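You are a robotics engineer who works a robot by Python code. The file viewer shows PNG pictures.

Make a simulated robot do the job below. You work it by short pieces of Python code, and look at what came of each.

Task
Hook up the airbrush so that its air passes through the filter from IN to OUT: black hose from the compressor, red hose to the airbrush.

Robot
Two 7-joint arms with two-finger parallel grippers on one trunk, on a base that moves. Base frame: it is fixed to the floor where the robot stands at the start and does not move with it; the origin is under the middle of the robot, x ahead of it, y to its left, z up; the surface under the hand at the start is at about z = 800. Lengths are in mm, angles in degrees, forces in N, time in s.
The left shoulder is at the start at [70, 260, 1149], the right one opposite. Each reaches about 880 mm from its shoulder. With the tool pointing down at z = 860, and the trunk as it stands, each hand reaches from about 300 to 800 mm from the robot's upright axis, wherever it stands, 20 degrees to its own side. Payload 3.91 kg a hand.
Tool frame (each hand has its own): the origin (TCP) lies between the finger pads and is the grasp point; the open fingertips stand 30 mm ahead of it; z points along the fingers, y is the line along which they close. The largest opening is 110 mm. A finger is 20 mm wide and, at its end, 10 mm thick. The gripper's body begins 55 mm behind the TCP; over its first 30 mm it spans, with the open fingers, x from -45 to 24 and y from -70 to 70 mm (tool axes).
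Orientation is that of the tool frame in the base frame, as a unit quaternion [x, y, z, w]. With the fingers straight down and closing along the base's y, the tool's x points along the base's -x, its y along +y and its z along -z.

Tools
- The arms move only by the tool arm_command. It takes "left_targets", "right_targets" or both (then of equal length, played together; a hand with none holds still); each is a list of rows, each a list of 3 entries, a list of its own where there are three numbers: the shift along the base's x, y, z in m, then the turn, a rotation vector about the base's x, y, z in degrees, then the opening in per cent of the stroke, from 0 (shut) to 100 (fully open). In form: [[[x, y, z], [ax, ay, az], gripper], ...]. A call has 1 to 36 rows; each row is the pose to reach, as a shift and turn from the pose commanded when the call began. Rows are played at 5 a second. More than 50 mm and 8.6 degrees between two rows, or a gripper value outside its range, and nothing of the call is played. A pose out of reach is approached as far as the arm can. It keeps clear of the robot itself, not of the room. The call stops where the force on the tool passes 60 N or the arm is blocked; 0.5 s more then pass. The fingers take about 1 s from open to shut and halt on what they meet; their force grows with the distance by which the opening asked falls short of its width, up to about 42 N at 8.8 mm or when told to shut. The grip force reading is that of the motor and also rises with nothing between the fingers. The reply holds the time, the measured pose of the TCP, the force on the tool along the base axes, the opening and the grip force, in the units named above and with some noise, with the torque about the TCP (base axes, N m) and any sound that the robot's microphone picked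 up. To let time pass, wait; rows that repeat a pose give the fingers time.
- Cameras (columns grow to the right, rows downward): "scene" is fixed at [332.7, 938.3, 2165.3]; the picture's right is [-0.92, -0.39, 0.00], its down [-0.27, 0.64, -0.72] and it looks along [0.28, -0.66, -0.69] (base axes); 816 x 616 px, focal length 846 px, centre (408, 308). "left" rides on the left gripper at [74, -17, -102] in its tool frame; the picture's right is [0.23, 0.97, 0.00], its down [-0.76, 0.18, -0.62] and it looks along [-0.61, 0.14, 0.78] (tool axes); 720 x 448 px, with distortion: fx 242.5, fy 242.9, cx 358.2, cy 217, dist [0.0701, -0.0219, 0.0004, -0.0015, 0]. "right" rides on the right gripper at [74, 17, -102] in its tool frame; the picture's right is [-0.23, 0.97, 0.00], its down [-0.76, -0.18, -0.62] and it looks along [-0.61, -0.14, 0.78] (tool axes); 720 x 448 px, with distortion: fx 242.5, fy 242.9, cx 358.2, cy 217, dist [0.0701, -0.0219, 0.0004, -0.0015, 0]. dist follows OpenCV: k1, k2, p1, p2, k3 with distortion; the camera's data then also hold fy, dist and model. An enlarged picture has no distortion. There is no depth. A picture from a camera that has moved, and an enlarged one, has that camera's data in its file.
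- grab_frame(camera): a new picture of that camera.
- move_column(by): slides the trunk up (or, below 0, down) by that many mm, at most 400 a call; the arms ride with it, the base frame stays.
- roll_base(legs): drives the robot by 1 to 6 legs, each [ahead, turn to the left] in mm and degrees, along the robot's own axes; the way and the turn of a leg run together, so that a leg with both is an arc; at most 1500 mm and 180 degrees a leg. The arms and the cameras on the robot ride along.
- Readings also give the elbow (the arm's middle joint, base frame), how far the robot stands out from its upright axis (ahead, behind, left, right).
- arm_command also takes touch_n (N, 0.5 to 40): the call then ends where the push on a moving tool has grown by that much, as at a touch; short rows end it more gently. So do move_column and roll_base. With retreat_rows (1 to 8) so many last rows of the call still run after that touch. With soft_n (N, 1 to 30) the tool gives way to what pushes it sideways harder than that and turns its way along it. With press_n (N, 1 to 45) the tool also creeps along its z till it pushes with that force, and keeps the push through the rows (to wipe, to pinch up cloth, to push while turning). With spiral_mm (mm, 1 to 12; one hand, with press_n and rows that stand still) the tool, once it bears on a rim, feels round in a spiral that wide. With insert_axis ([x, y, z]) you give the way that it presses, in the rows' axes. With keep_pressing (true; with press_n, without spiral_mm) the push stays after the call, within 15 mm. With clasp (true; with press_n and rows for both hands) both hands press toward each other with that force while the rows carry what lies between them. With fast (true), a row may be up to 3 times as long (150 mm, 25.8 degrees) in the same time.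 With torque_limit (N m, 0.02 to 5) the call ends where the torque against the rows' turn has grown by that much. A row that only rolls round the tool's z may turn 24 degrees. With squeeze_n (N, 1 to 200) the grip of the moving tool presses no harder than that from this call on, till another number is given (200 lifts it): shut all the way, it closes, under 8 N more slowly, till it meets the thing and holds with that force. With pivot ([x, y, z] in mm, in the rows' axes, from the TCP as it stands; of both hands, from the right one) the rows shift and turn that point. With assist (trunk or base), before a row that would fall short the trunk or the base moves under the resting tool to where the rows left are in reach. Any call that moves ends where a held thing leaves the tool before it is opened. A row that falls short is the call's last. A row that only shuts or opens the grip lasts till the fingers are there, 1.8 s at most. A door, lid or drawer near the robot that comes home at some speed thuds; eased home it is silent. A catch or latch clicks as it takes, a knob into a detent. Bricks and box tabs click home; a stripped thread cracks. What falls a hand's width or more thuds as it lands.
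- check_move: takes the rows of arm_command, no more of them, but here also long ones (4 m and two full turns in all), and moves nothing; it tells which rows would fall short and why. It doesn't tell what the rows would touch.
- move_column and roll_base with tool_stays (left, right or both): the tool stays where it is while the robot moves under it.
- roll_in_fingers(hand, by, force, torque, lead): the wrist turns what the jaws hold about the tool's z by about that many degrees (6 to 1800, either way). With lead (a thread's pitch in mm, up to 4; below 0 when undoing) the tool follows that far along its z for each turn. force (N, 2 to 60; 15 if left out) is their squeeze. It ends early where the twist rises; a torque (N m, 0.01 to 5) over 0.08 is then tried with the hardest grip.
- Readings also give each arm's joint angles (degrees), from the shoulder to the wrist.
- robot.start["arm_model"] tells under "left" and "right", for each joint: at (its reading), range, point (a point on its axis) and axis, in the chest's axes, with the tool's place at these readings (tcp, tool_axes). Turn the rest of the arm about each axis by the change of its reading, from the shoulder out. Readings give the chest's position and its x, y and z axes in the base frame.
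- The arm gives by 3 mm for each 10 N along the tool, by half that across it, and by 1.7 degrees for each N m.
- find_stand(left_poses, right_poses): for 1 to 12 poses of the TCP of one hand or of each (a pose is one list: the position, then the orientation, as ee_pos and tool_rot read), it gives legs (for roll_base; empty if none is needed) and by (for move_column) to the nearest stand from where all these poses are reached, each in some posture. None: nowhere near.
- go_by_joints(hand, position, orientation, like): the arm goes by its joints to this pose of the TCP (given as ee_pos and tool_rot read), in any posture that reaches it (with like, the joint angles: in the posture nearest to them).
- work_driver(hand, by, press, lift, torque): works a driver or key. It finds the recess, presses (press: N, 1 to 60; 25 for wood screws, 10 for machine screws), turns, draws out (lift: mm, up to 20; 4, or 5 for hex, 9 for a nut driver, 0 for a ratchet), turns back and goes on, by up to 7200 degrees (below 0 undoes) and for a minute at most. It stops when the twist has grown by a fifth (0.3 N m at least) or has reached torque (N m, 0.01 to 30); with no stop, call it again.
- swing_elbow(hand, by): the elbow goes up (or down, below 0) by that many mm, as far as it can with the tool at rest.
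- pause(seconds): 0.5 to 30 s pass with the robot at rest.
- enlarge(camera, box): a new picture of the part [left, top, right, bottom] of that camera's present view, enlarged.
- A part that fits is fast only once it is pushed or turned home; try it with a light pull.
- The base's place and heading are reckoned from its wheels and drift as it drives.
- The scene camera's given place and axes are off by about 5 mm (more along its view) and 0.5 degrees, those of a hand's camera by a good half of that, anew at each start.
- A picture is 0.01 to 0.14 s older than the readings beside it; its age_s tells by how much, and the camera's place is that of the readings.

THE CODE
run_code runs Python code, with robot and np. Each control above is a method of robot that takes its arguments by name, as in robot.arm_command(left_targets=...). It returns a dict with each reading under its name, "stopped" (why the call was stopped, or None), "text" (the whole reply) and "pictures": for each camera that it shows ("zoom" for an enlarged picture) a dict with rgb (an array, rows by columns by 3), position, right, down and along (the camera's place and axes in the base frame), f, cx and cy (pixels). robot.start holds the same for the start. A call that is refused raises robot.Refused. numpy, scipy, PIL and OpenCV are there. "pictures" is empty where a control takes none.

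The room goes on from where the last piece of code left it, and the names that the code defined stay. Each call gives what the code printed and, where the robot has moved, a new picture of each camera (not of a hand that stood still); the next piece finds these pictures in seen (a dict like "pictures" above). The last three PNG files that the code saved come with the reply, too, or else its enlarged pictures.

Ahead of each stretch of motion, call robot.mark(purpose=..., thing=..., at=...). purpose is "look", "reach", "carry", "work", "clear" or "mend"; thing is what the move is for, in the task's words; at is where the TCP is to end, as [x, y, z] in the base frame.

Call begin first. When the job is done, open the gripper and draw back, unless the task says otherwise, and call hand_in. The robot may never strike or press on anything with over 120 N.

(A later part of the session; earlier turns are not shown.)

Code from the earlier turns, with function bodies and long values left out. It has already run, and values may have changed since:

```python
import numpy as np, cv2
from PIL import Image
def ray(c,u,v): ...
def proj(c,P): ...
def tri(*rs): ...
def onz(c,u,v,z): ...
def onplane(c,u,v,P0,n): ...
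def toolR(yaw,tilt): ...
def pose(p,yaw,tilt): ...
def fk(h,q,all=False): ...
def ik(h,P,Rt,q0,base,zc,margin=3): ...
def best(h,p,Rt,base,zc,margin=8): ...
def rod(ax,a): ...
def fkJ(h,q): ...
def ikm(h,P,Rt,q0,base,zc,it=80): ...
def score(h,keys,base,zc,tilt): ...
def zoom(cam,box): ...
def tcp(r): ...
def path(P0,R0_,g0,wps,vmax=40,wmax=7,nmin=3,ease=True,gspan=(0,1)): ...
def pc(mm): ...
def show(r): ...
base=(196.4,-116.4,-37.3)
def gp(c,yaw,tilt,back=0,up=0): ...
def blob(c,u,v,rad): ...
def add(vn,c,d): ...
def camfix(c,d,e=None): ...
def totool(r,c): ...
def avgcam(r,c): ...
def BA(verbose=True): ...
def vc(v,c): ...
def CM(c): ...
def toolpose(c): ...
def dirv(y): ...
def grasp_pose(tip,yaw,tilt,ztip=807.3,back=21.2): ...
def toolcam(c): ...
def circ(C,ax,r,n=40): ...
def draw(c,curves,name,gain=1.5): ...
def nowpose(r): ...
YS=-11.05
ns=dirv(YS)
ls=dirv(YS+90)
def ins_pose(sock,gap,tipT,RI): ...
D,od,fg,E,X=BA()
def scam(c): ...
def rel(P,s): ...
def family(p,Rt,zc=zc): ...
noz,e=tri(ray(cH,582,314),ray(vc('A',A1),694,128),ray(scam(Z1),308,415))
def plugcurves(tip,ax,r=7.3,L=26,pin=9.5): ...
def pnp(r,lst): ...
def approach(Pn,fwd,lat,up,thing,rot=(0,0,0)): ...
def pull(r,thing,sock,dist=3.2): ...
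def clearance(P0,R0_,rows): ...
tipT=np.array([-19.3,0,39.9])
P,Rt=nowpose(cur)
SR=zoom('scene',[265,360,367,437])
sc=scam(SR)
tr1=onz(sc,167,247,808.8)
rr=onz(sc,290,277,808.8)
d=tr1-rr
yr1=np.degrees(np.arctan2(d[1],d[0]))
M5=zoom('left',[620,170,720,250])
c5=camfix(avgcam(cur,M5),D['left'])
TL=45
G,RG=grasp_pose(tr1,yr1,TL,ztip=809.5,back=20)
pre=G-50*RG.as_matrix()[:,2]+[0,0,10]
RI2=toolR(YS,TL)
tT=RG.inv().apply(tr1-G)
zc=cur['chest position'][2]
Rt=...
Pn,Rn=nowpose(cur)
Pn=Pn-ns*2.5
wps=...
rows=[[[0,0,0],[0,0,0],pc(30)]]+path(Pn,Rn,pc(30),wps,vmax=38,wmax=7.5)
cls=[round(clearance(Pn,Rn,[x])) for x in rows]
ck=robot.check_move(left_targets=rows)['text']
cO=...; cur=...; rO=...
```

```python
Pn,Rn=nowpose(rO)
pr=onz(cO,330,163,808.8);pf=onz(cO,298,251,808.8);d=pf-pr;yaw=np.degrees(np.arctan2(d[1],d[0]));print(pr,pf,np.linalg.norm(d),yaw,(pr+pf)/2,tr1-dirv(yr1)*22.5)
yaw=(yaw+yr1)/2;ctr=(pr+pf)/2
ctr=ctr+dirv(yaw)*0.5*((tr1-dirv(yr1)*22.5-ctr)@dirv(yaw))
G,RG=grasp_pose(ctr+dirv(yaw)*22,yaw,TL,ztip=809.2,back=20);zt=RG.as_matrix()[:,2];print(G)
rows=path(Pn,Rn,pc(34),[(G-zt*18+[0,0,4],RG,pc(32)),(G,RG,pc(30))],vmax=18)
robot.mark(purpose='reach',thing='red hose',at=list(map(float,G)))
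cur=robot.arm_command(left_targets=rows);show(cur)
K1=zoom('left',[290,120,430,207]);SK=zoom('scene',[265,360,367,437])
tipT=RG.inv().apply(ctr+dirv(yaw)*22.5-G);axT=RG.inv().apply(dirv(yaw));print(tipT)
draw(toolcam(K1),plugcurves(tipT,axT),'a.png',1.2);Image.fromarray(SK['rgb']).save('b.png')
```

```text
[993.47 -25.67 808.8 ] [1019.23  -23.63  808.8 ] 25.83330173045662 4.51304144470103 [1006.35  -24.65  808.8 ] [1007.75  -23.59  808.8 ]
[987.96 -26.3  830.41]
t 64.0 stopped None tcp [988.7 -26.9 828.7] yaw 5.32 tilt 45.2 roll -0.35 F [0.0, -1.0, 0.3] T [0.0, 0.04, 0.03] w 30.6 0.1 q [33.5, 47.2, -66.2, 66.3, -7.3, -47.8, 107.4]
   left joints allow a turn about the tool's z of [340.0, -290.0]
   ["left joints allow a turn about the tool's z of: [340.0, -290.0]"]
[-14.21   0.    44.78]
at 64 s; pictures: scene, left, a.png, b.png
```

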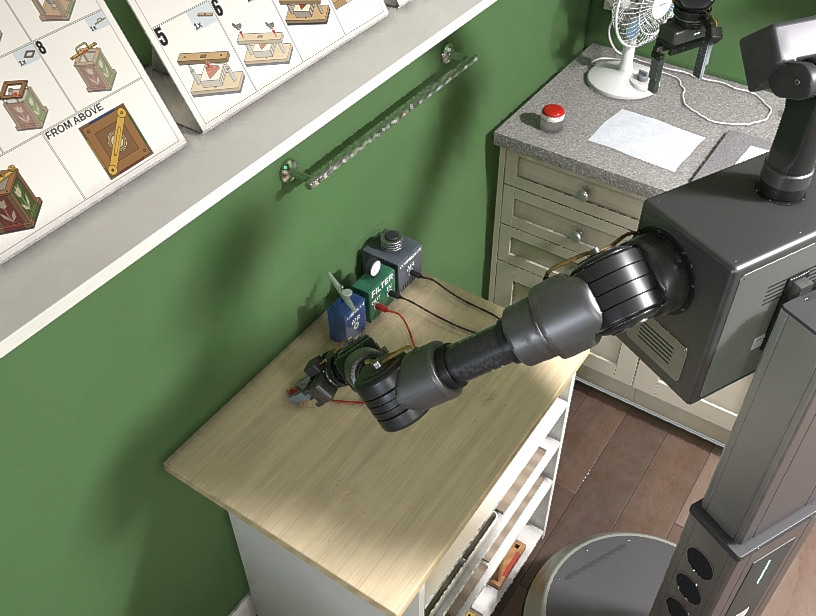

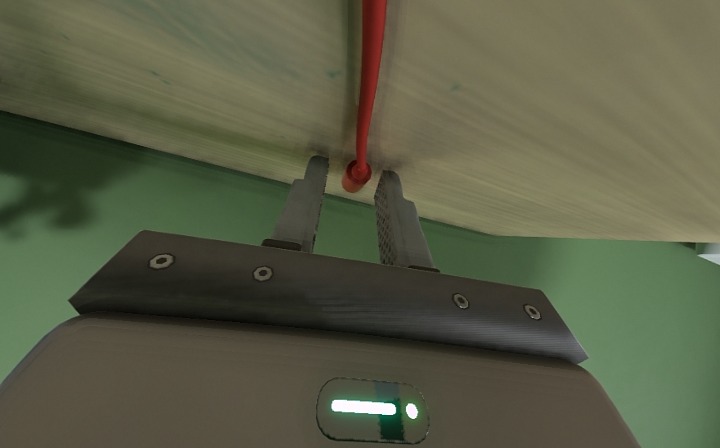

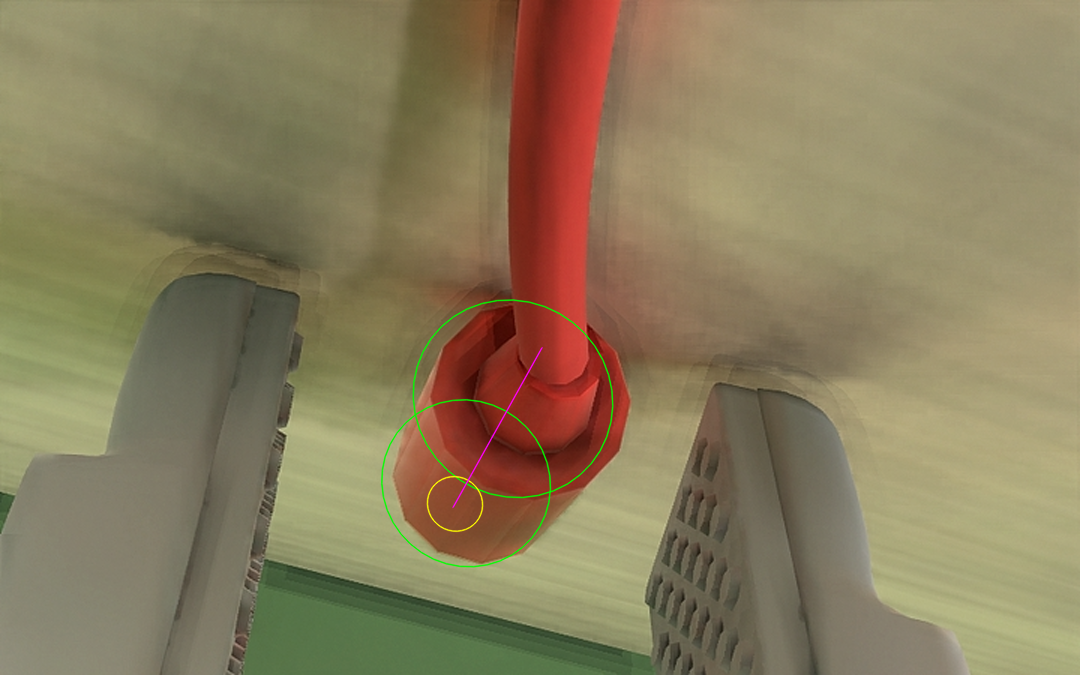

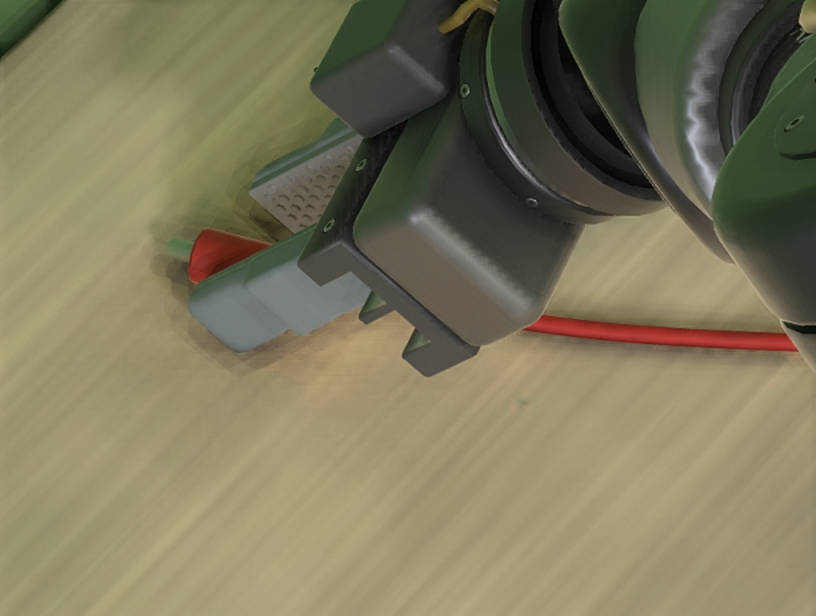

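```python
sc=scam(SK)
for z in (814.5,816,817.5):
    c_=onz(sc,249,191,z);d=c_-tr1;print(z,'along',d@dirv(yr1),'lat',d@dirv(yr1+90))
sh=onz(sc,196,254,808.8);print('shoulder',(sh-tr1)@dirv(yr1))
Pn,Rn=nowpose(cur);print(Pn,Rn.inv().apply(tr1-Pn))
draw(sc,plugcurves(tr1,dirv(yr1))+[(Pn+Rn.apply(np.array([[10,s*17,0],[10,s*17,30],[-10,s*17,30],[-10,s*17,0]])),(255,0,0)) for s in(1,-1)],'b.png',1.2)
```

```text
814.5 along -15.494484465738104 lat -19.89529498901262
816 along -16.14492172573163 lat -18.73249908713502
817.5 along -16.795358985725258 lat -17.569703185257303
shoulder -8.241841256635073
[988.18 -27.19 829.92] [-14.87   2.04  44.89]
at 64 s; pictures: b.png
```

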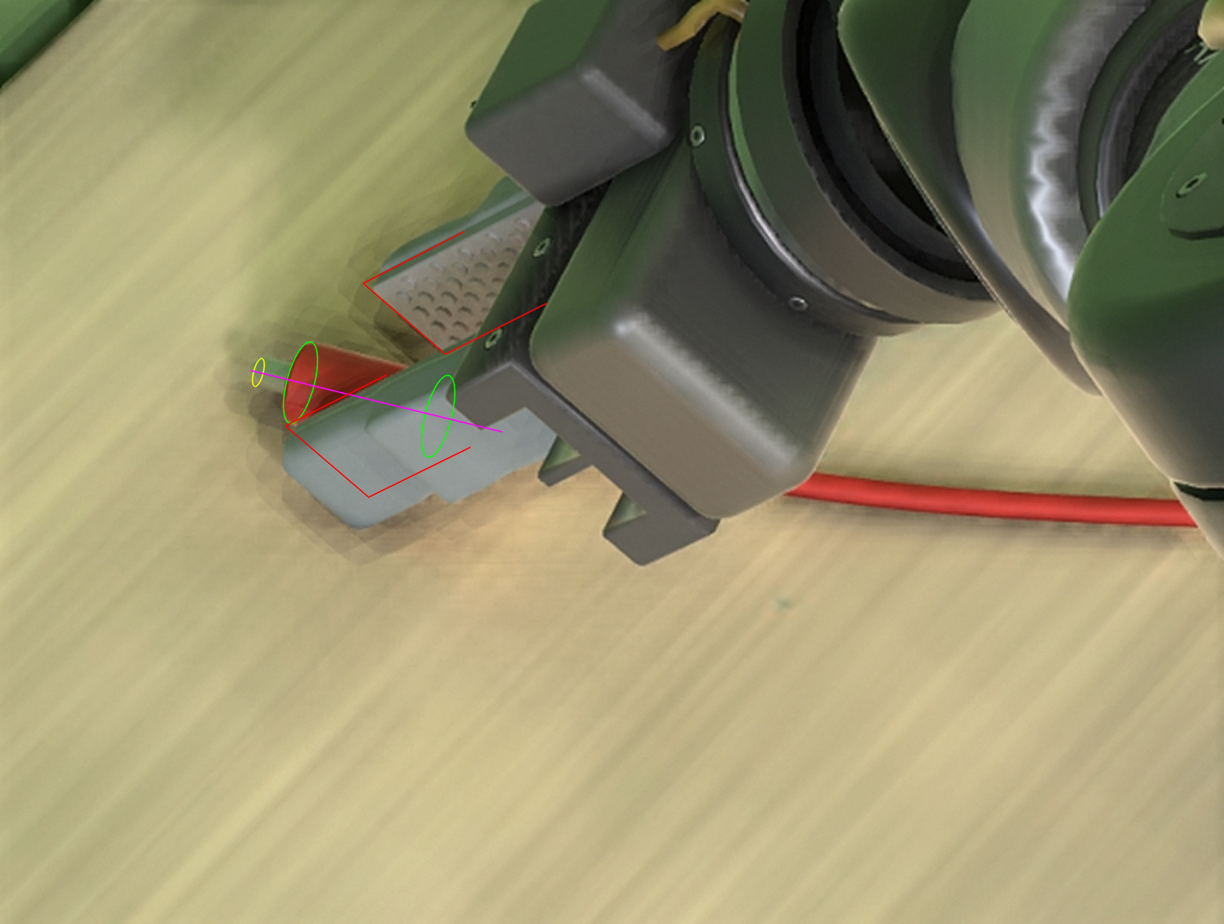

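```python
cur=robot.arm_command(left_targets=[[[0,0,0],[0,0,0],0]]);show(cur)
K2=zoom('left',[290,120,430,207])
assert 11<cur['left_gripper_width']<16
Pn,Rn=nowpose(cur)
tipT=np.array([-14.9,0,45.3])
Q=ins_pose('brush',22,tipT,RI2);print(Q)
p2=ns*905+ls*70+[0,0,874]
rows=path(Pn,Rn,0,[(Pn+[-18,-6,30],toolR(4,45),0),(p2,toolR(-4,45),0),(Q-ns*16+ls*25+[0,0,3],toolR(-10,45),0),(Q,RI2,0)],vmax=28,wmax=6.5)
ck=robot.check_move(left_targets=rows)['text'];cl=clearance(Pn,Rn,rows);print(len(rows),ck,cl)
if 'every row' in ck and cl>25:
    robot.mark(purpose='carry',thing='red hose',at=list(map(float,Q)))
    cur=robot.arm_command(left_targets=rows);show(cur)
    M1=zoom('left',[280,120,440,220]);rM=cur;SM=zoom('scene',[320,280,422,357]);M2=zoom('left',[130,100,310,212])
    draw(toolcam(M1),plugcurves(tipT,axT),'a.png',1.1);Image.fromarray(SM['rgb']).save('b.png');Image.fromarray(M2['rgb']).save('c.png')
```

```text
t 64.8 stopped None tcp [988.7 -27.  828.6] yaw 5.32 tilt 45.06 roll -0.34 F [0.2, 0.2, 0.3] T [0.0, -0.05, 0.03] w 13.6 41.5 q [33.6, 47.2, -66.2, 66.2, -7.3, -47.8, 107.4]
   left joints allow a turn about the tool's z of [340.0, -290.0]
   ["left joints allow a turn about the tool's z of: [340.0, -290.0]"]
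[ 899.   -212.97  862.4 ]
13 every row is in reach 43.87037659177067
t 67.9 stopped None tcp [ 899.4 -214.4  863.4] yaw -11.04 tilt 45.11 roll 0.36 F [-0.1, -0.2, 0.0] T [0.02, 0.0, 0.02] w 13.6 41.9 q [40.2, 37.3, -73.2, 79.6, -7.8, -60.9, 100.6]
   left joints allow a turn about the tool's z of [350.0, -190.0]
   ["left joints allow a turn about the tool's z of: [350.0, -190.0]"]
at 68 s; pictures: scene, left, a.png, b.png, c.png
```

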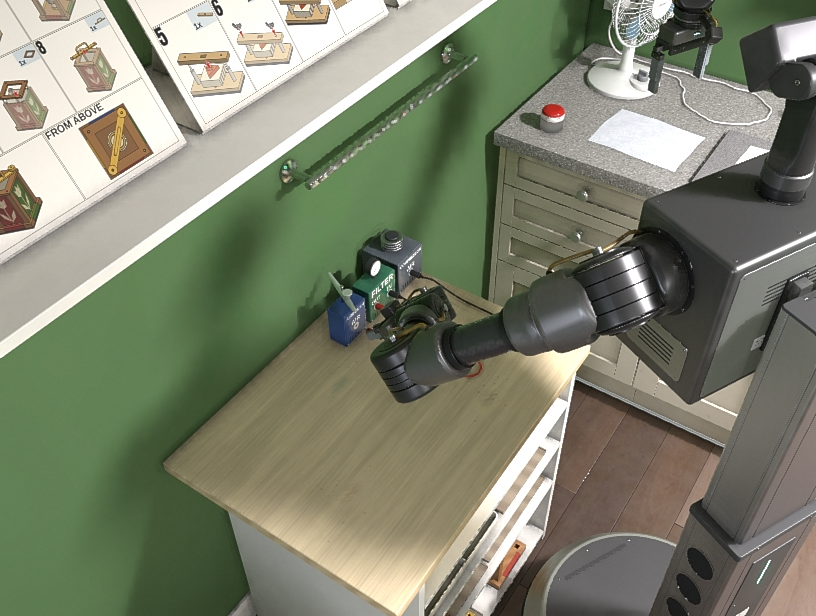

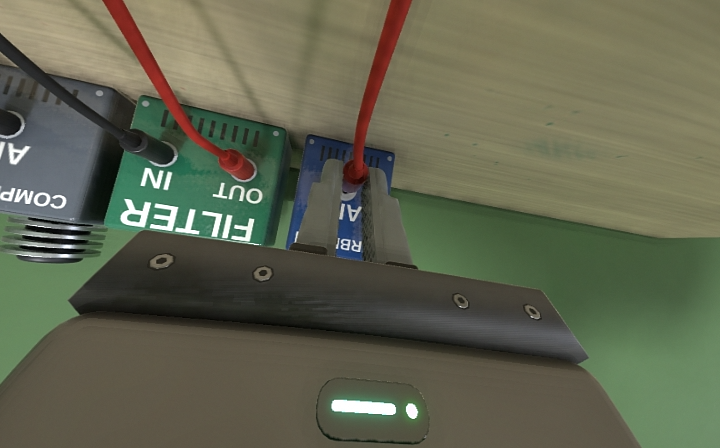

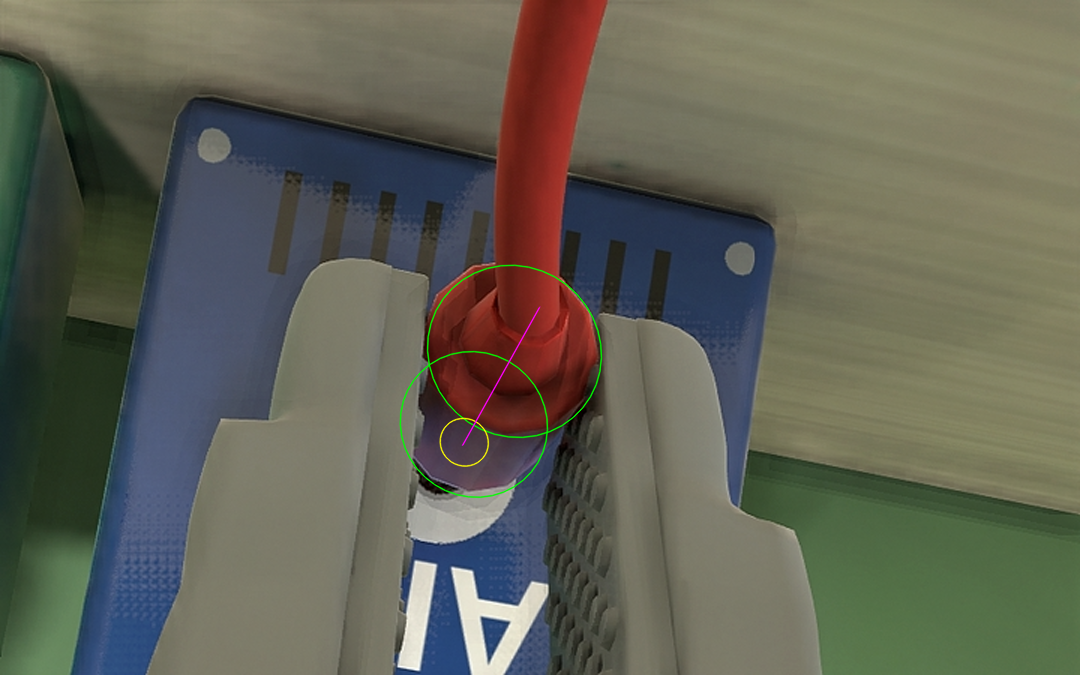

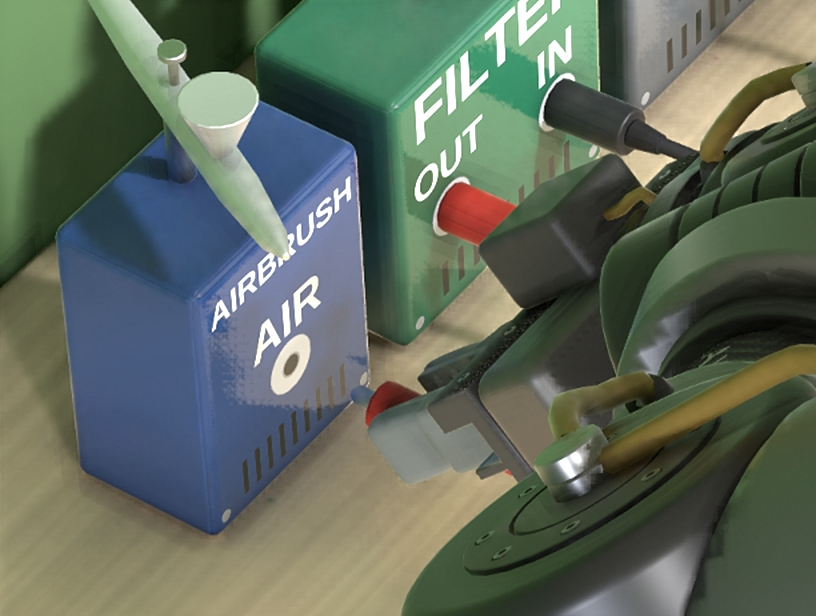

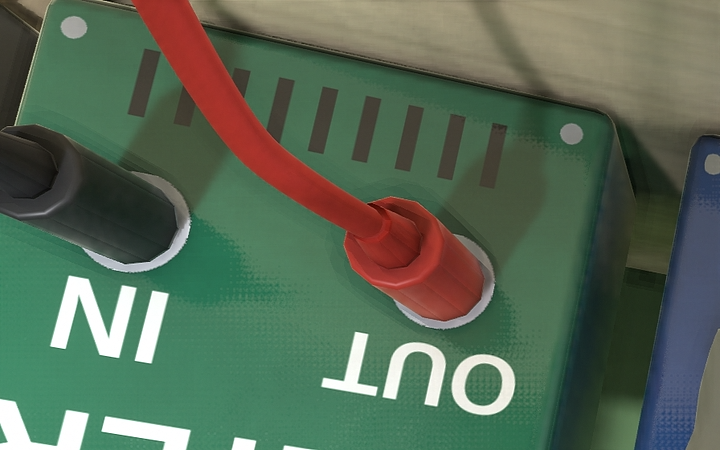

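```python
M4=zoom('left',[40,60,160,135]);c=camfix(avgcam(rM,M4),D['left']);p=proj(c,X['cs2']);print(p,blob(M4,*p,25))
lst=[(M2,'fs1',blob(M2,74,27,18)),(M2,'fs2',blob(M2,571,134,18)),(M1,'bs1',blob(M1,142.5,97,18)),(M1,'bs2',blob(M1,493,172,16))]
e=pnp(rM,lst);cM=camfix(avgcam(rM,M1),D['left'],e);Pn,Rn=toolpose(cM);print(Pn,(Rn*RI2.inv()).as_rotvec(degrees=True))
sc=scam(SM);print(proj(sc,X['brush']),blob(SM,290,364,35))
tipS=onplane(sc,352,392,Pn,Rn.apply([0,1,0]));print('tip scene in tool',Rn.inv().apply(tipS-Pn),'model',tipT)
print('rel',rel(tipS,'brush'),rel(Pn+Rn.apply(tipT),'brush'))
tw=Pn+Rn.apply(tipT);aw=Rn.apply(axT)
draw(sc,plugcurves(tw,aw)+[(np.array([X['brush'],X['brush']-ns*60]),(0,255,255))],'a.png',1.3)
draw(cM,plugcurves(tw,aw)+[(np.array([X['brush'],X['brush']-ns*70]),(0,255,255)),(circ(X['brush'],ns,9.2),(255,0,0))],'b.png',1.3)
```

```text
[357.31 202.9 ] [358.16 201.59]
pnp [ 0.03  0.24 -0.36 -0.01  0.02  0.  ] res [ 0.1  0.  -0.2  0.2  0.1 -0.4  0.1  0.1]
[ 899.65 -213.04  864.44] [ 0.27 -0.12  0.15]
[290.56 364.27] [290.22 363.85]
tip scene in tool [-14.36  -0.    45.79] model [-14.9   0.   45.3]
rel [-21.36   0.28   1.36] [-21.32   0.27   2.09]
at 68 s; pictures: a.png, b.png
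```

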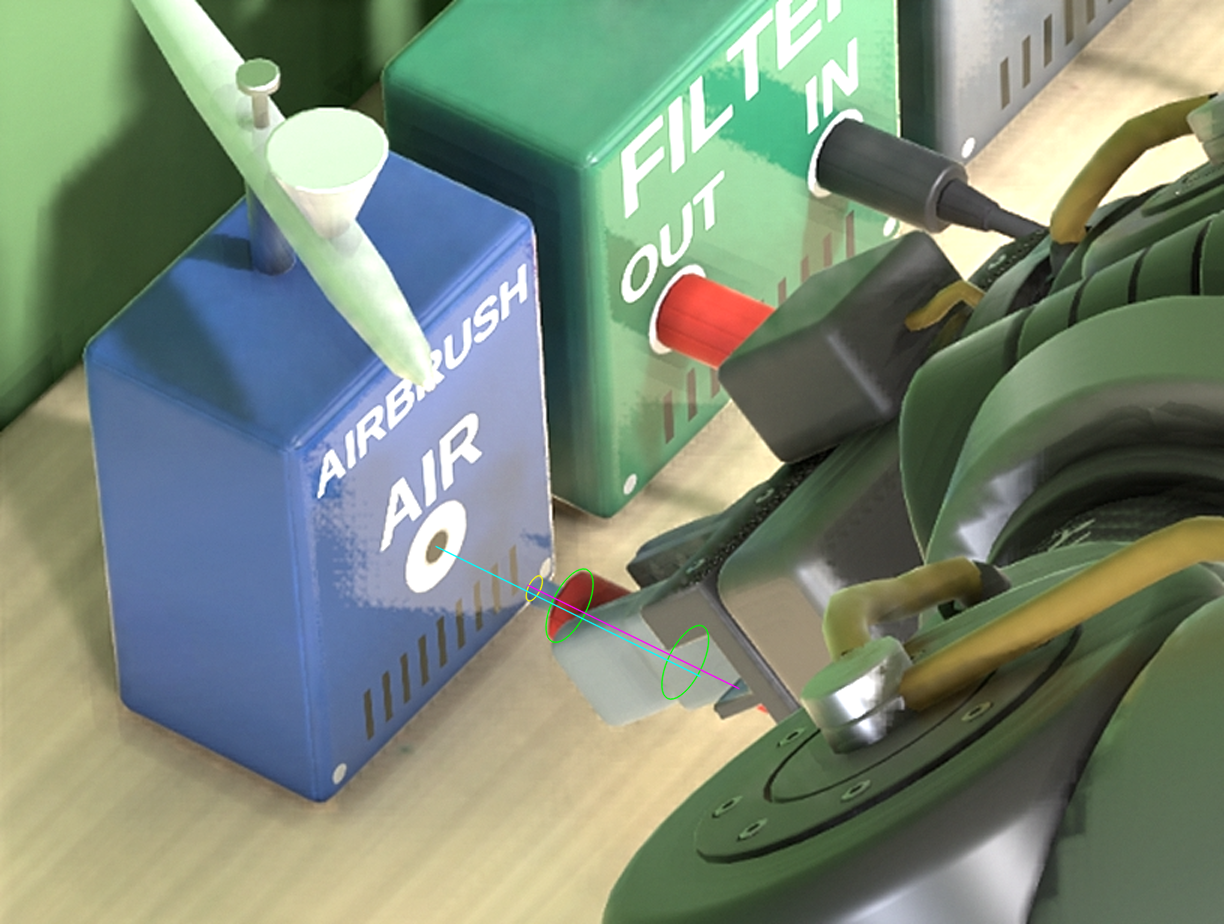

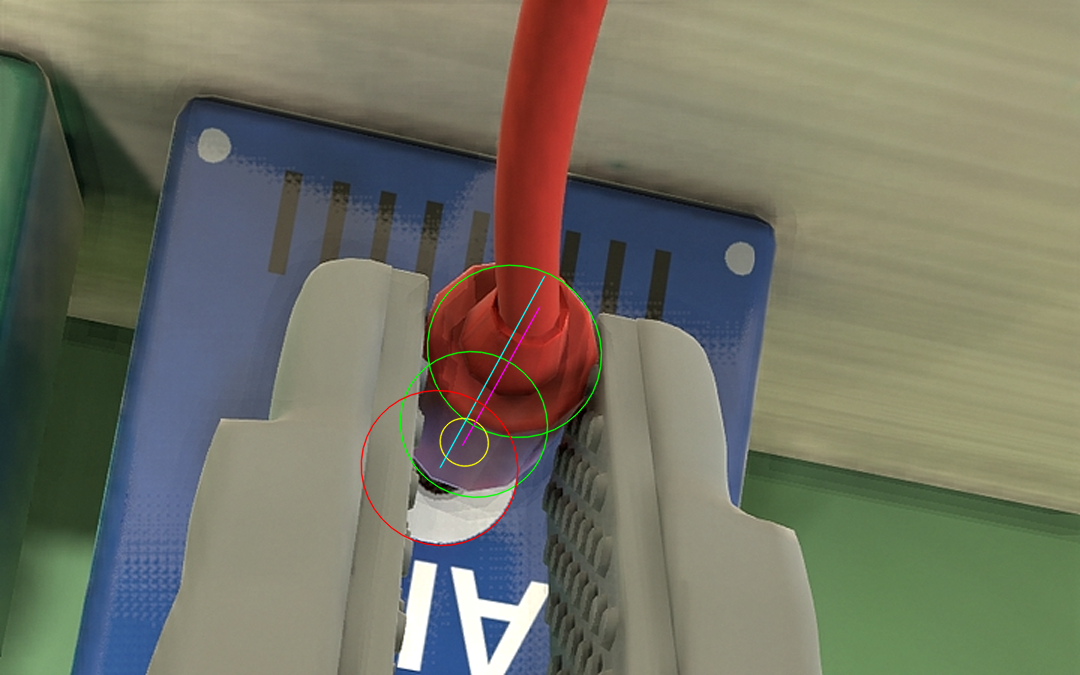

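```python
tipT=np.array([-14.5,0,45.7])
cur=approach(Pn,19.6,-0.2,-1.5,'red hose')
P,Rt=nowpose(cur);print('tip rel',rel(P+Rt.apply(tipT),'brush'),'push',np.array(cur['left_force'])@ns,'clear',clearance(P,Rt,[[[0,0,0],[0,0,0],0]]))
N1=zoom('left',[270,110,430,210])
if 'snap' in str(cur.get('heard')):
    cur=pull(cur,'red hose','brush',4.8)
    N2=zoom('left',[270,110,430,210])
SR=zoom('scene',[320,275,422,352])
```

```text
t 69.0 stopped None tcp [ 917.  -216.9  860.8] yaw -11.04 tilt 45.11 roll 0.36 F [-0.2, -0.7, 0.0] T [0.06, 0.02, 0.03] w 13.6 42.0 q [41.0, 36.0, -72.1, 75.1, -8.6, -57.9, 99.6]
   left joints allow a turn about the tool's z of [350.0, -190.0]
   ["left joints allow a turn about the tool's z of: [350.0, -190.0]"]
t 72.7 stopped stopped in row 3 (left hand): it sank and bears again, or is held from two sides; the commanded pose is now the measured one tcp [ 930.4 -219.7  862.3] yaw -11.03 tilt 42.91 roll 1.13 F [-3.2, 1.7, 2.4] T [0.01, -0.04, 0.02] w 13.6 41.6 q [41.6, 34.6, -68.0, 71.2, -14.0, -55.8, 99.0]
   left joints allow a turn about the tool's z of [340.0, -200.0]
   the left tool went since the first touch [7.4, -1.3, 1.4]
   heard snap
   stopped in row 3 (left hand) it sank and bears again, or is held from two sides; the commanded pose is now the measured one
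   ["left joints allow a turn about the tool's z of: [340.0, -200.0]", 'the left tool went since the first touch: [7.4, -1.3, 1.4]', 'heard: snap', 'stopped in row 3 (left hand): it sank and bears again, or is held from two sides; the commanded pose is now the measured one']
tip rel [ 9.61  0.16 -0.83] push -3.4665043934678854 clear 12.944551987524385
t 73.5 stopped None tcp [ 930.2 -219.7  862.1] yaw -11.0 tilt 43.29 roll 0.91 F [2.8, 0.4, 2.9] T [-0.01, -0.18, 0.03] w 13.6 42.0 q [41.4, 34.8, -68.3, 71.6, -13.3, -56.1, 98.9]
   left joints allow a turn about the tool's z of [340.0, -190.0]
   ["left joints allow a turn about the tool's z of: [340.0, -190.0]"]
tip rel [ 9.69  0.01 -1.82] pull 2.6714226112376465
at 74 s; pictures: scene, left, 178_zoom.png, 182_zoom.png, 183_zoom.png
```

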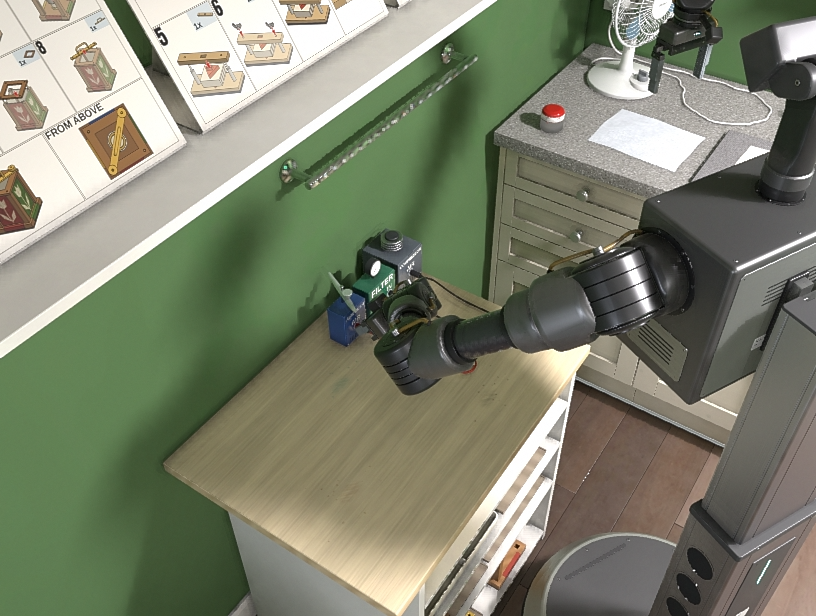

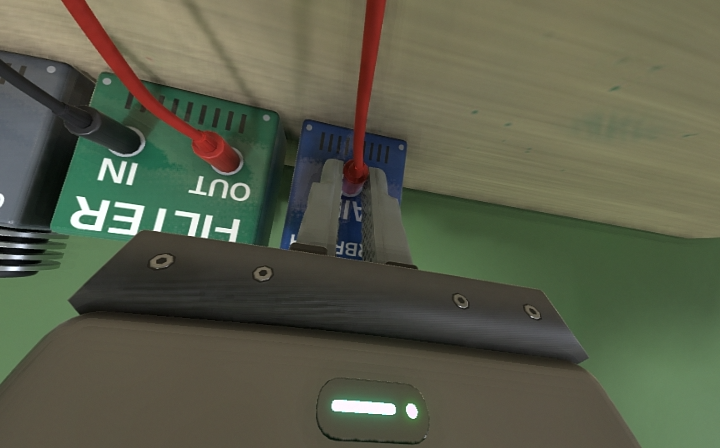

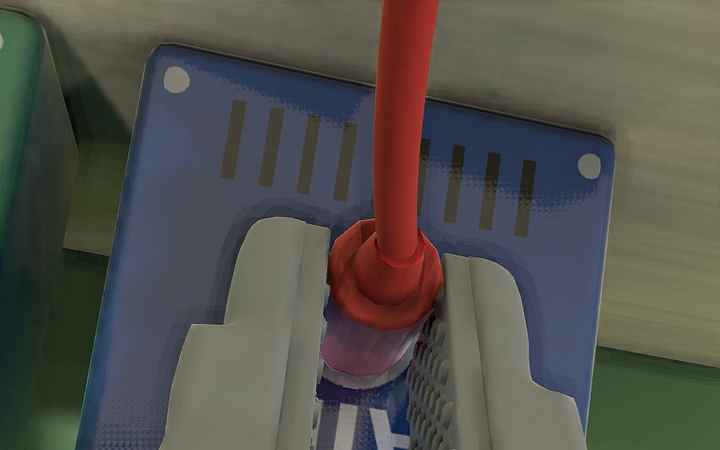

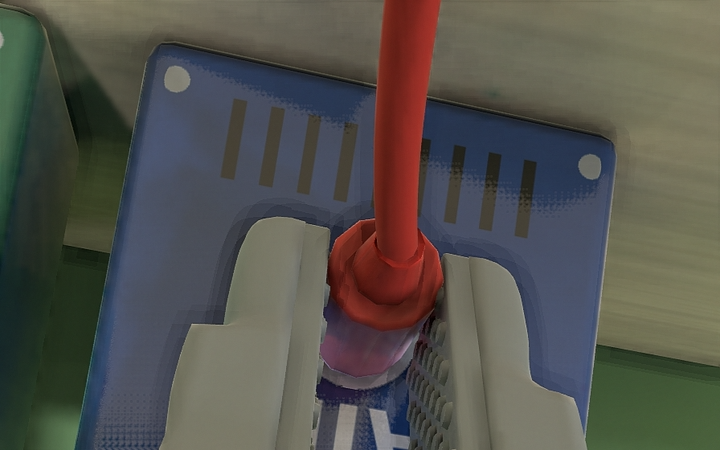

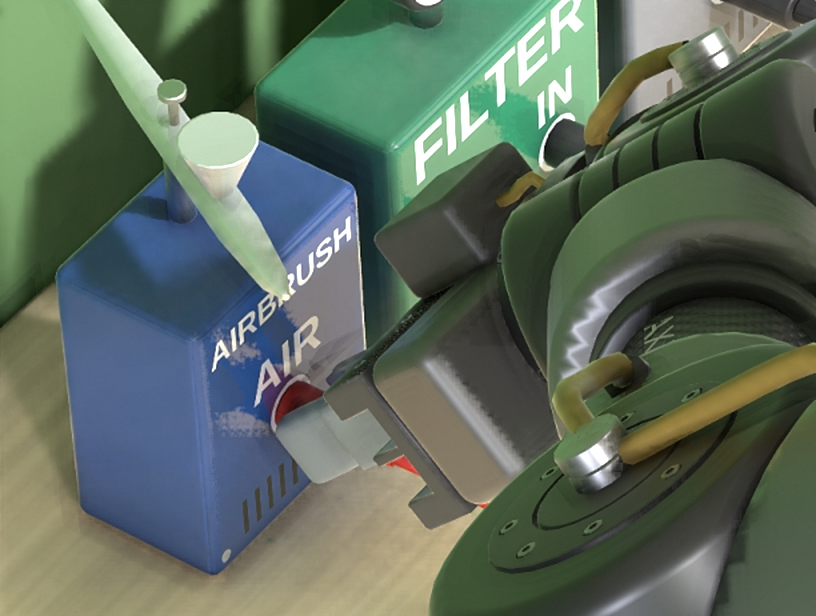

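```python
cur=pull(cur,'red hose','brush',1.6)
f=np.array(cur['left_force'])@ns
if f>3.5:
    Pn,Rn=nowpose(cur);Pn=Pn-ns*2.5
    end=np.array([800,-160,985.])
    wps=[(Pn-45*Rn.as_matrix()[:,2]-ns*6,Rn,pc(32)),(end,toolR(-18,32),100)]
    rows=[[[0,0,0],[0,0,0],pc(30)]]+path(Pn,Rn,pc(30),wps,vmax=32,wmax=7)
    cls=[round(clearance(Pn,Rn,[x])) for x in rows];ck=robot.check_move(left_targets=rows)['text'];print(cls,ck)
    if 'every row' in ck:
        robot.mark(purpose='clear',thing='red hose',at=list(map(float,end)))
        cur=robot.arm_command(left_targets=rows);show(cur)
        V1=zoom('scene',[315,225,465,338]);V2=zoom('right',[540,20,720,180])
        c=robot.grab_frame(camera='left')['pictures']['left'];a_=proj(c,X['comp']);b_=proj(c,X['brush'])
        V3=zoom('left',[max(0,a_[0]-40),max(0,min(a_[1],b_[1])-70),b_[0]+50,max(a_[1],b_[1])+60])
```

```text
t 74.5 stopped None tcp [ 930.  -219.5  862. ] yaw -11.04 tilt 43.2 roll 0.8 F [8.6, -2.1, 1.6] T [-0.08, -0.2, 0.0] w 13.6 42.3 q [41.3, 35.0, -68.4, 72.1, -12.9, -56.2, 98.8]
   left joints allow a turn about the tool's z of [340.0, -190.0]
   ["left joints allow a turn about the tool's z of: [340.0, -190.0]"]
tip rel [ 9.7   0.47 -2.09] pull 8.84305622117518
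[14, 20, 37, 42, 45, 59, 81, 104, 119, 125] every row is in reach
t 78.8 stopped None tcp [ 798.  -158.1  984.4] yaw -18.08 tilt 31.78 roll 0.37 F [-0.2, 0.0, 0.0] T [0.0, -0.03, -0.01] w 109.8 0.1 q [15.8, -9.6, 34.1, 114.9, -77.1, -98.2, 57.6]
   left joints allow a turn about the tool's z of [20.0, -130.0]
   ["left joints allow a turn about the tool's z of: [20.0, -130.0]"]
at 79 s; pictures: scene, left, 191_zoom.png, 192_zoom.png, 194_zoom.png
```

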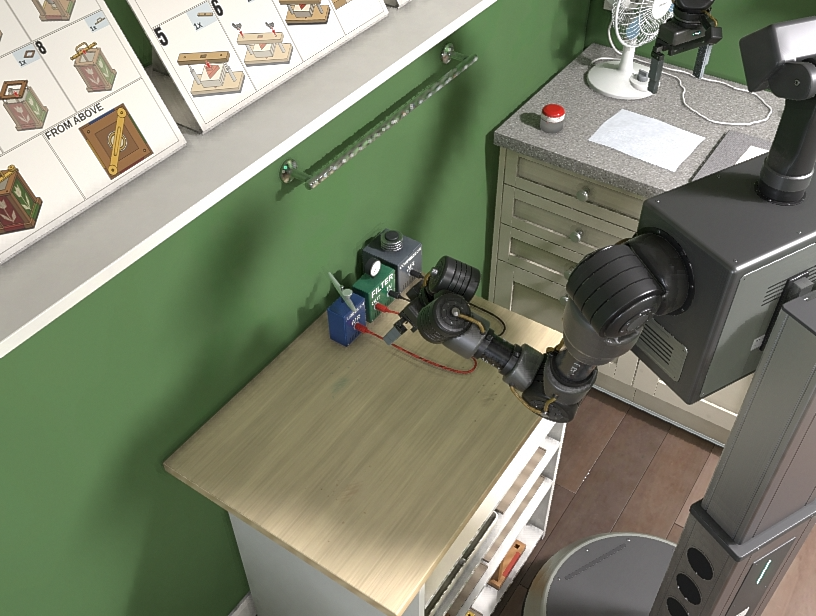

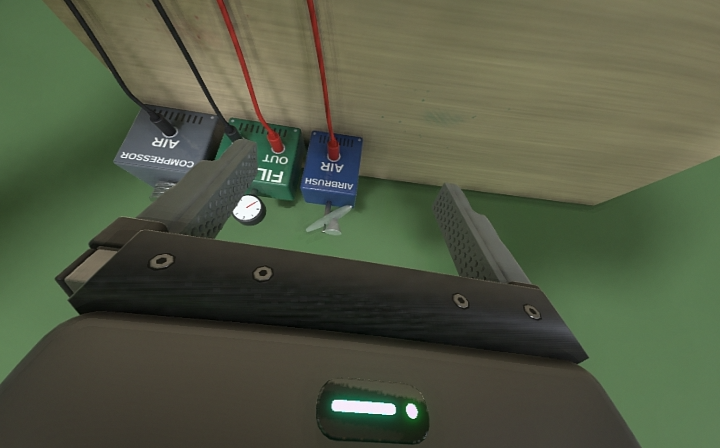

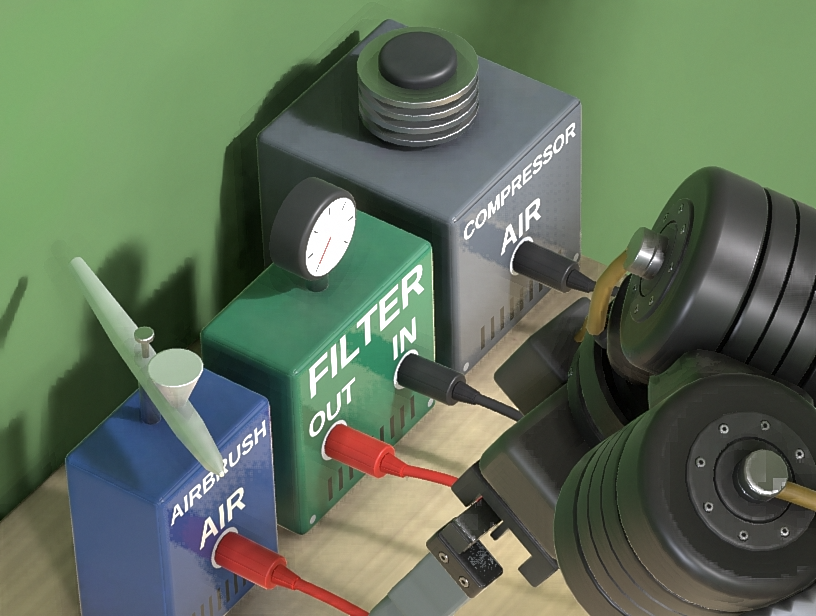

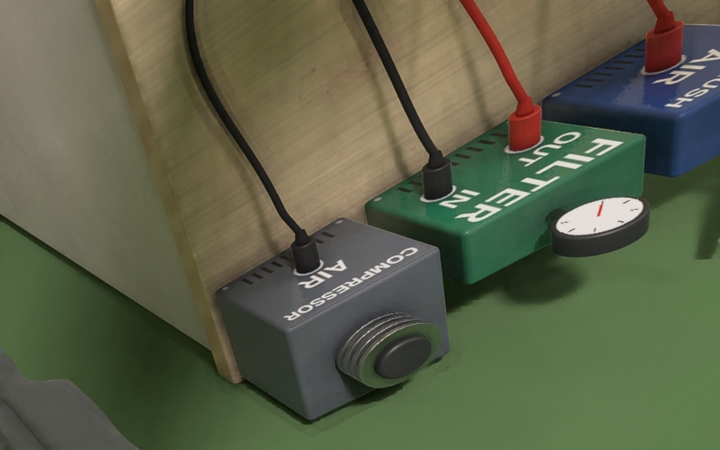

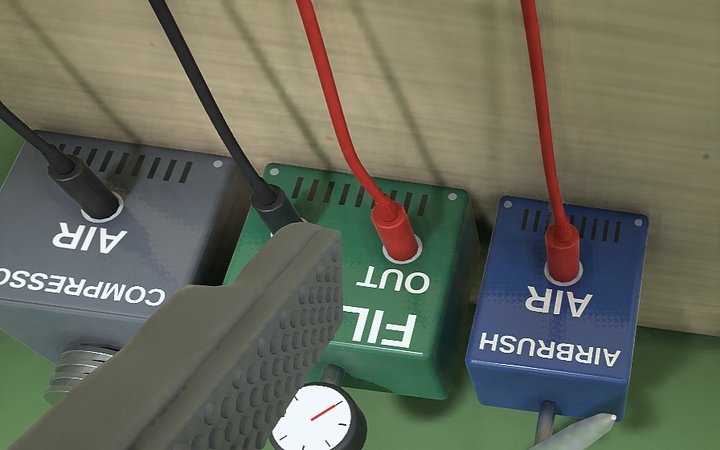

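```python
W=zoom('scene',[335,255,437,345]);sc=scam(W)
cv=[]
for k in('comp','in','out','brush'): cv+=plugcurves(X[k]+ns*9.5,ns)[:2]
for k in('cs2','fs1','fs2','bs1','bs2'): cv.append((circ(X[k],ns,3.5),(255,255,0)))
draw(sc,cv,'a.png',1.2)
```

```text
at 79 s; pictures: a.png
```

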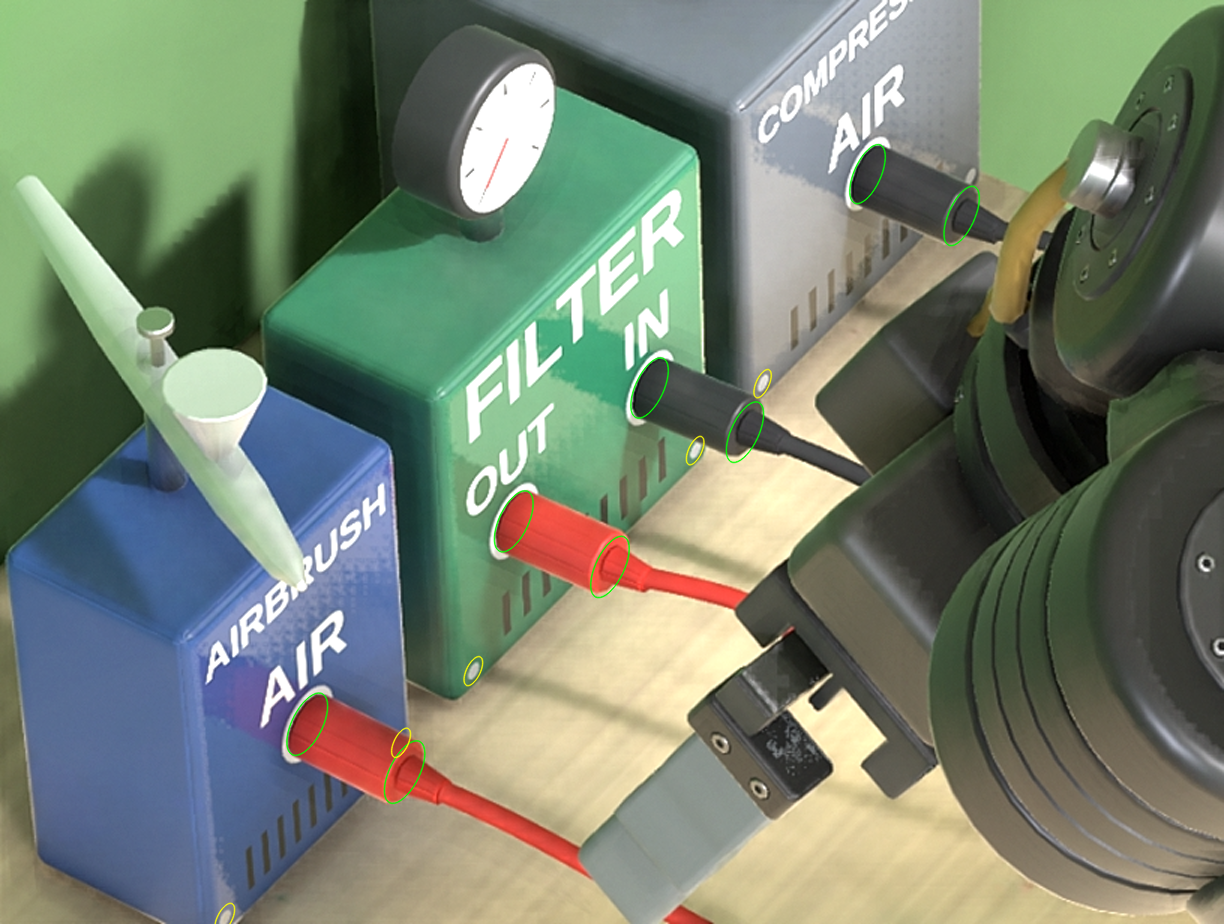

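Request:
hand_in()

```text
Handed in.
```

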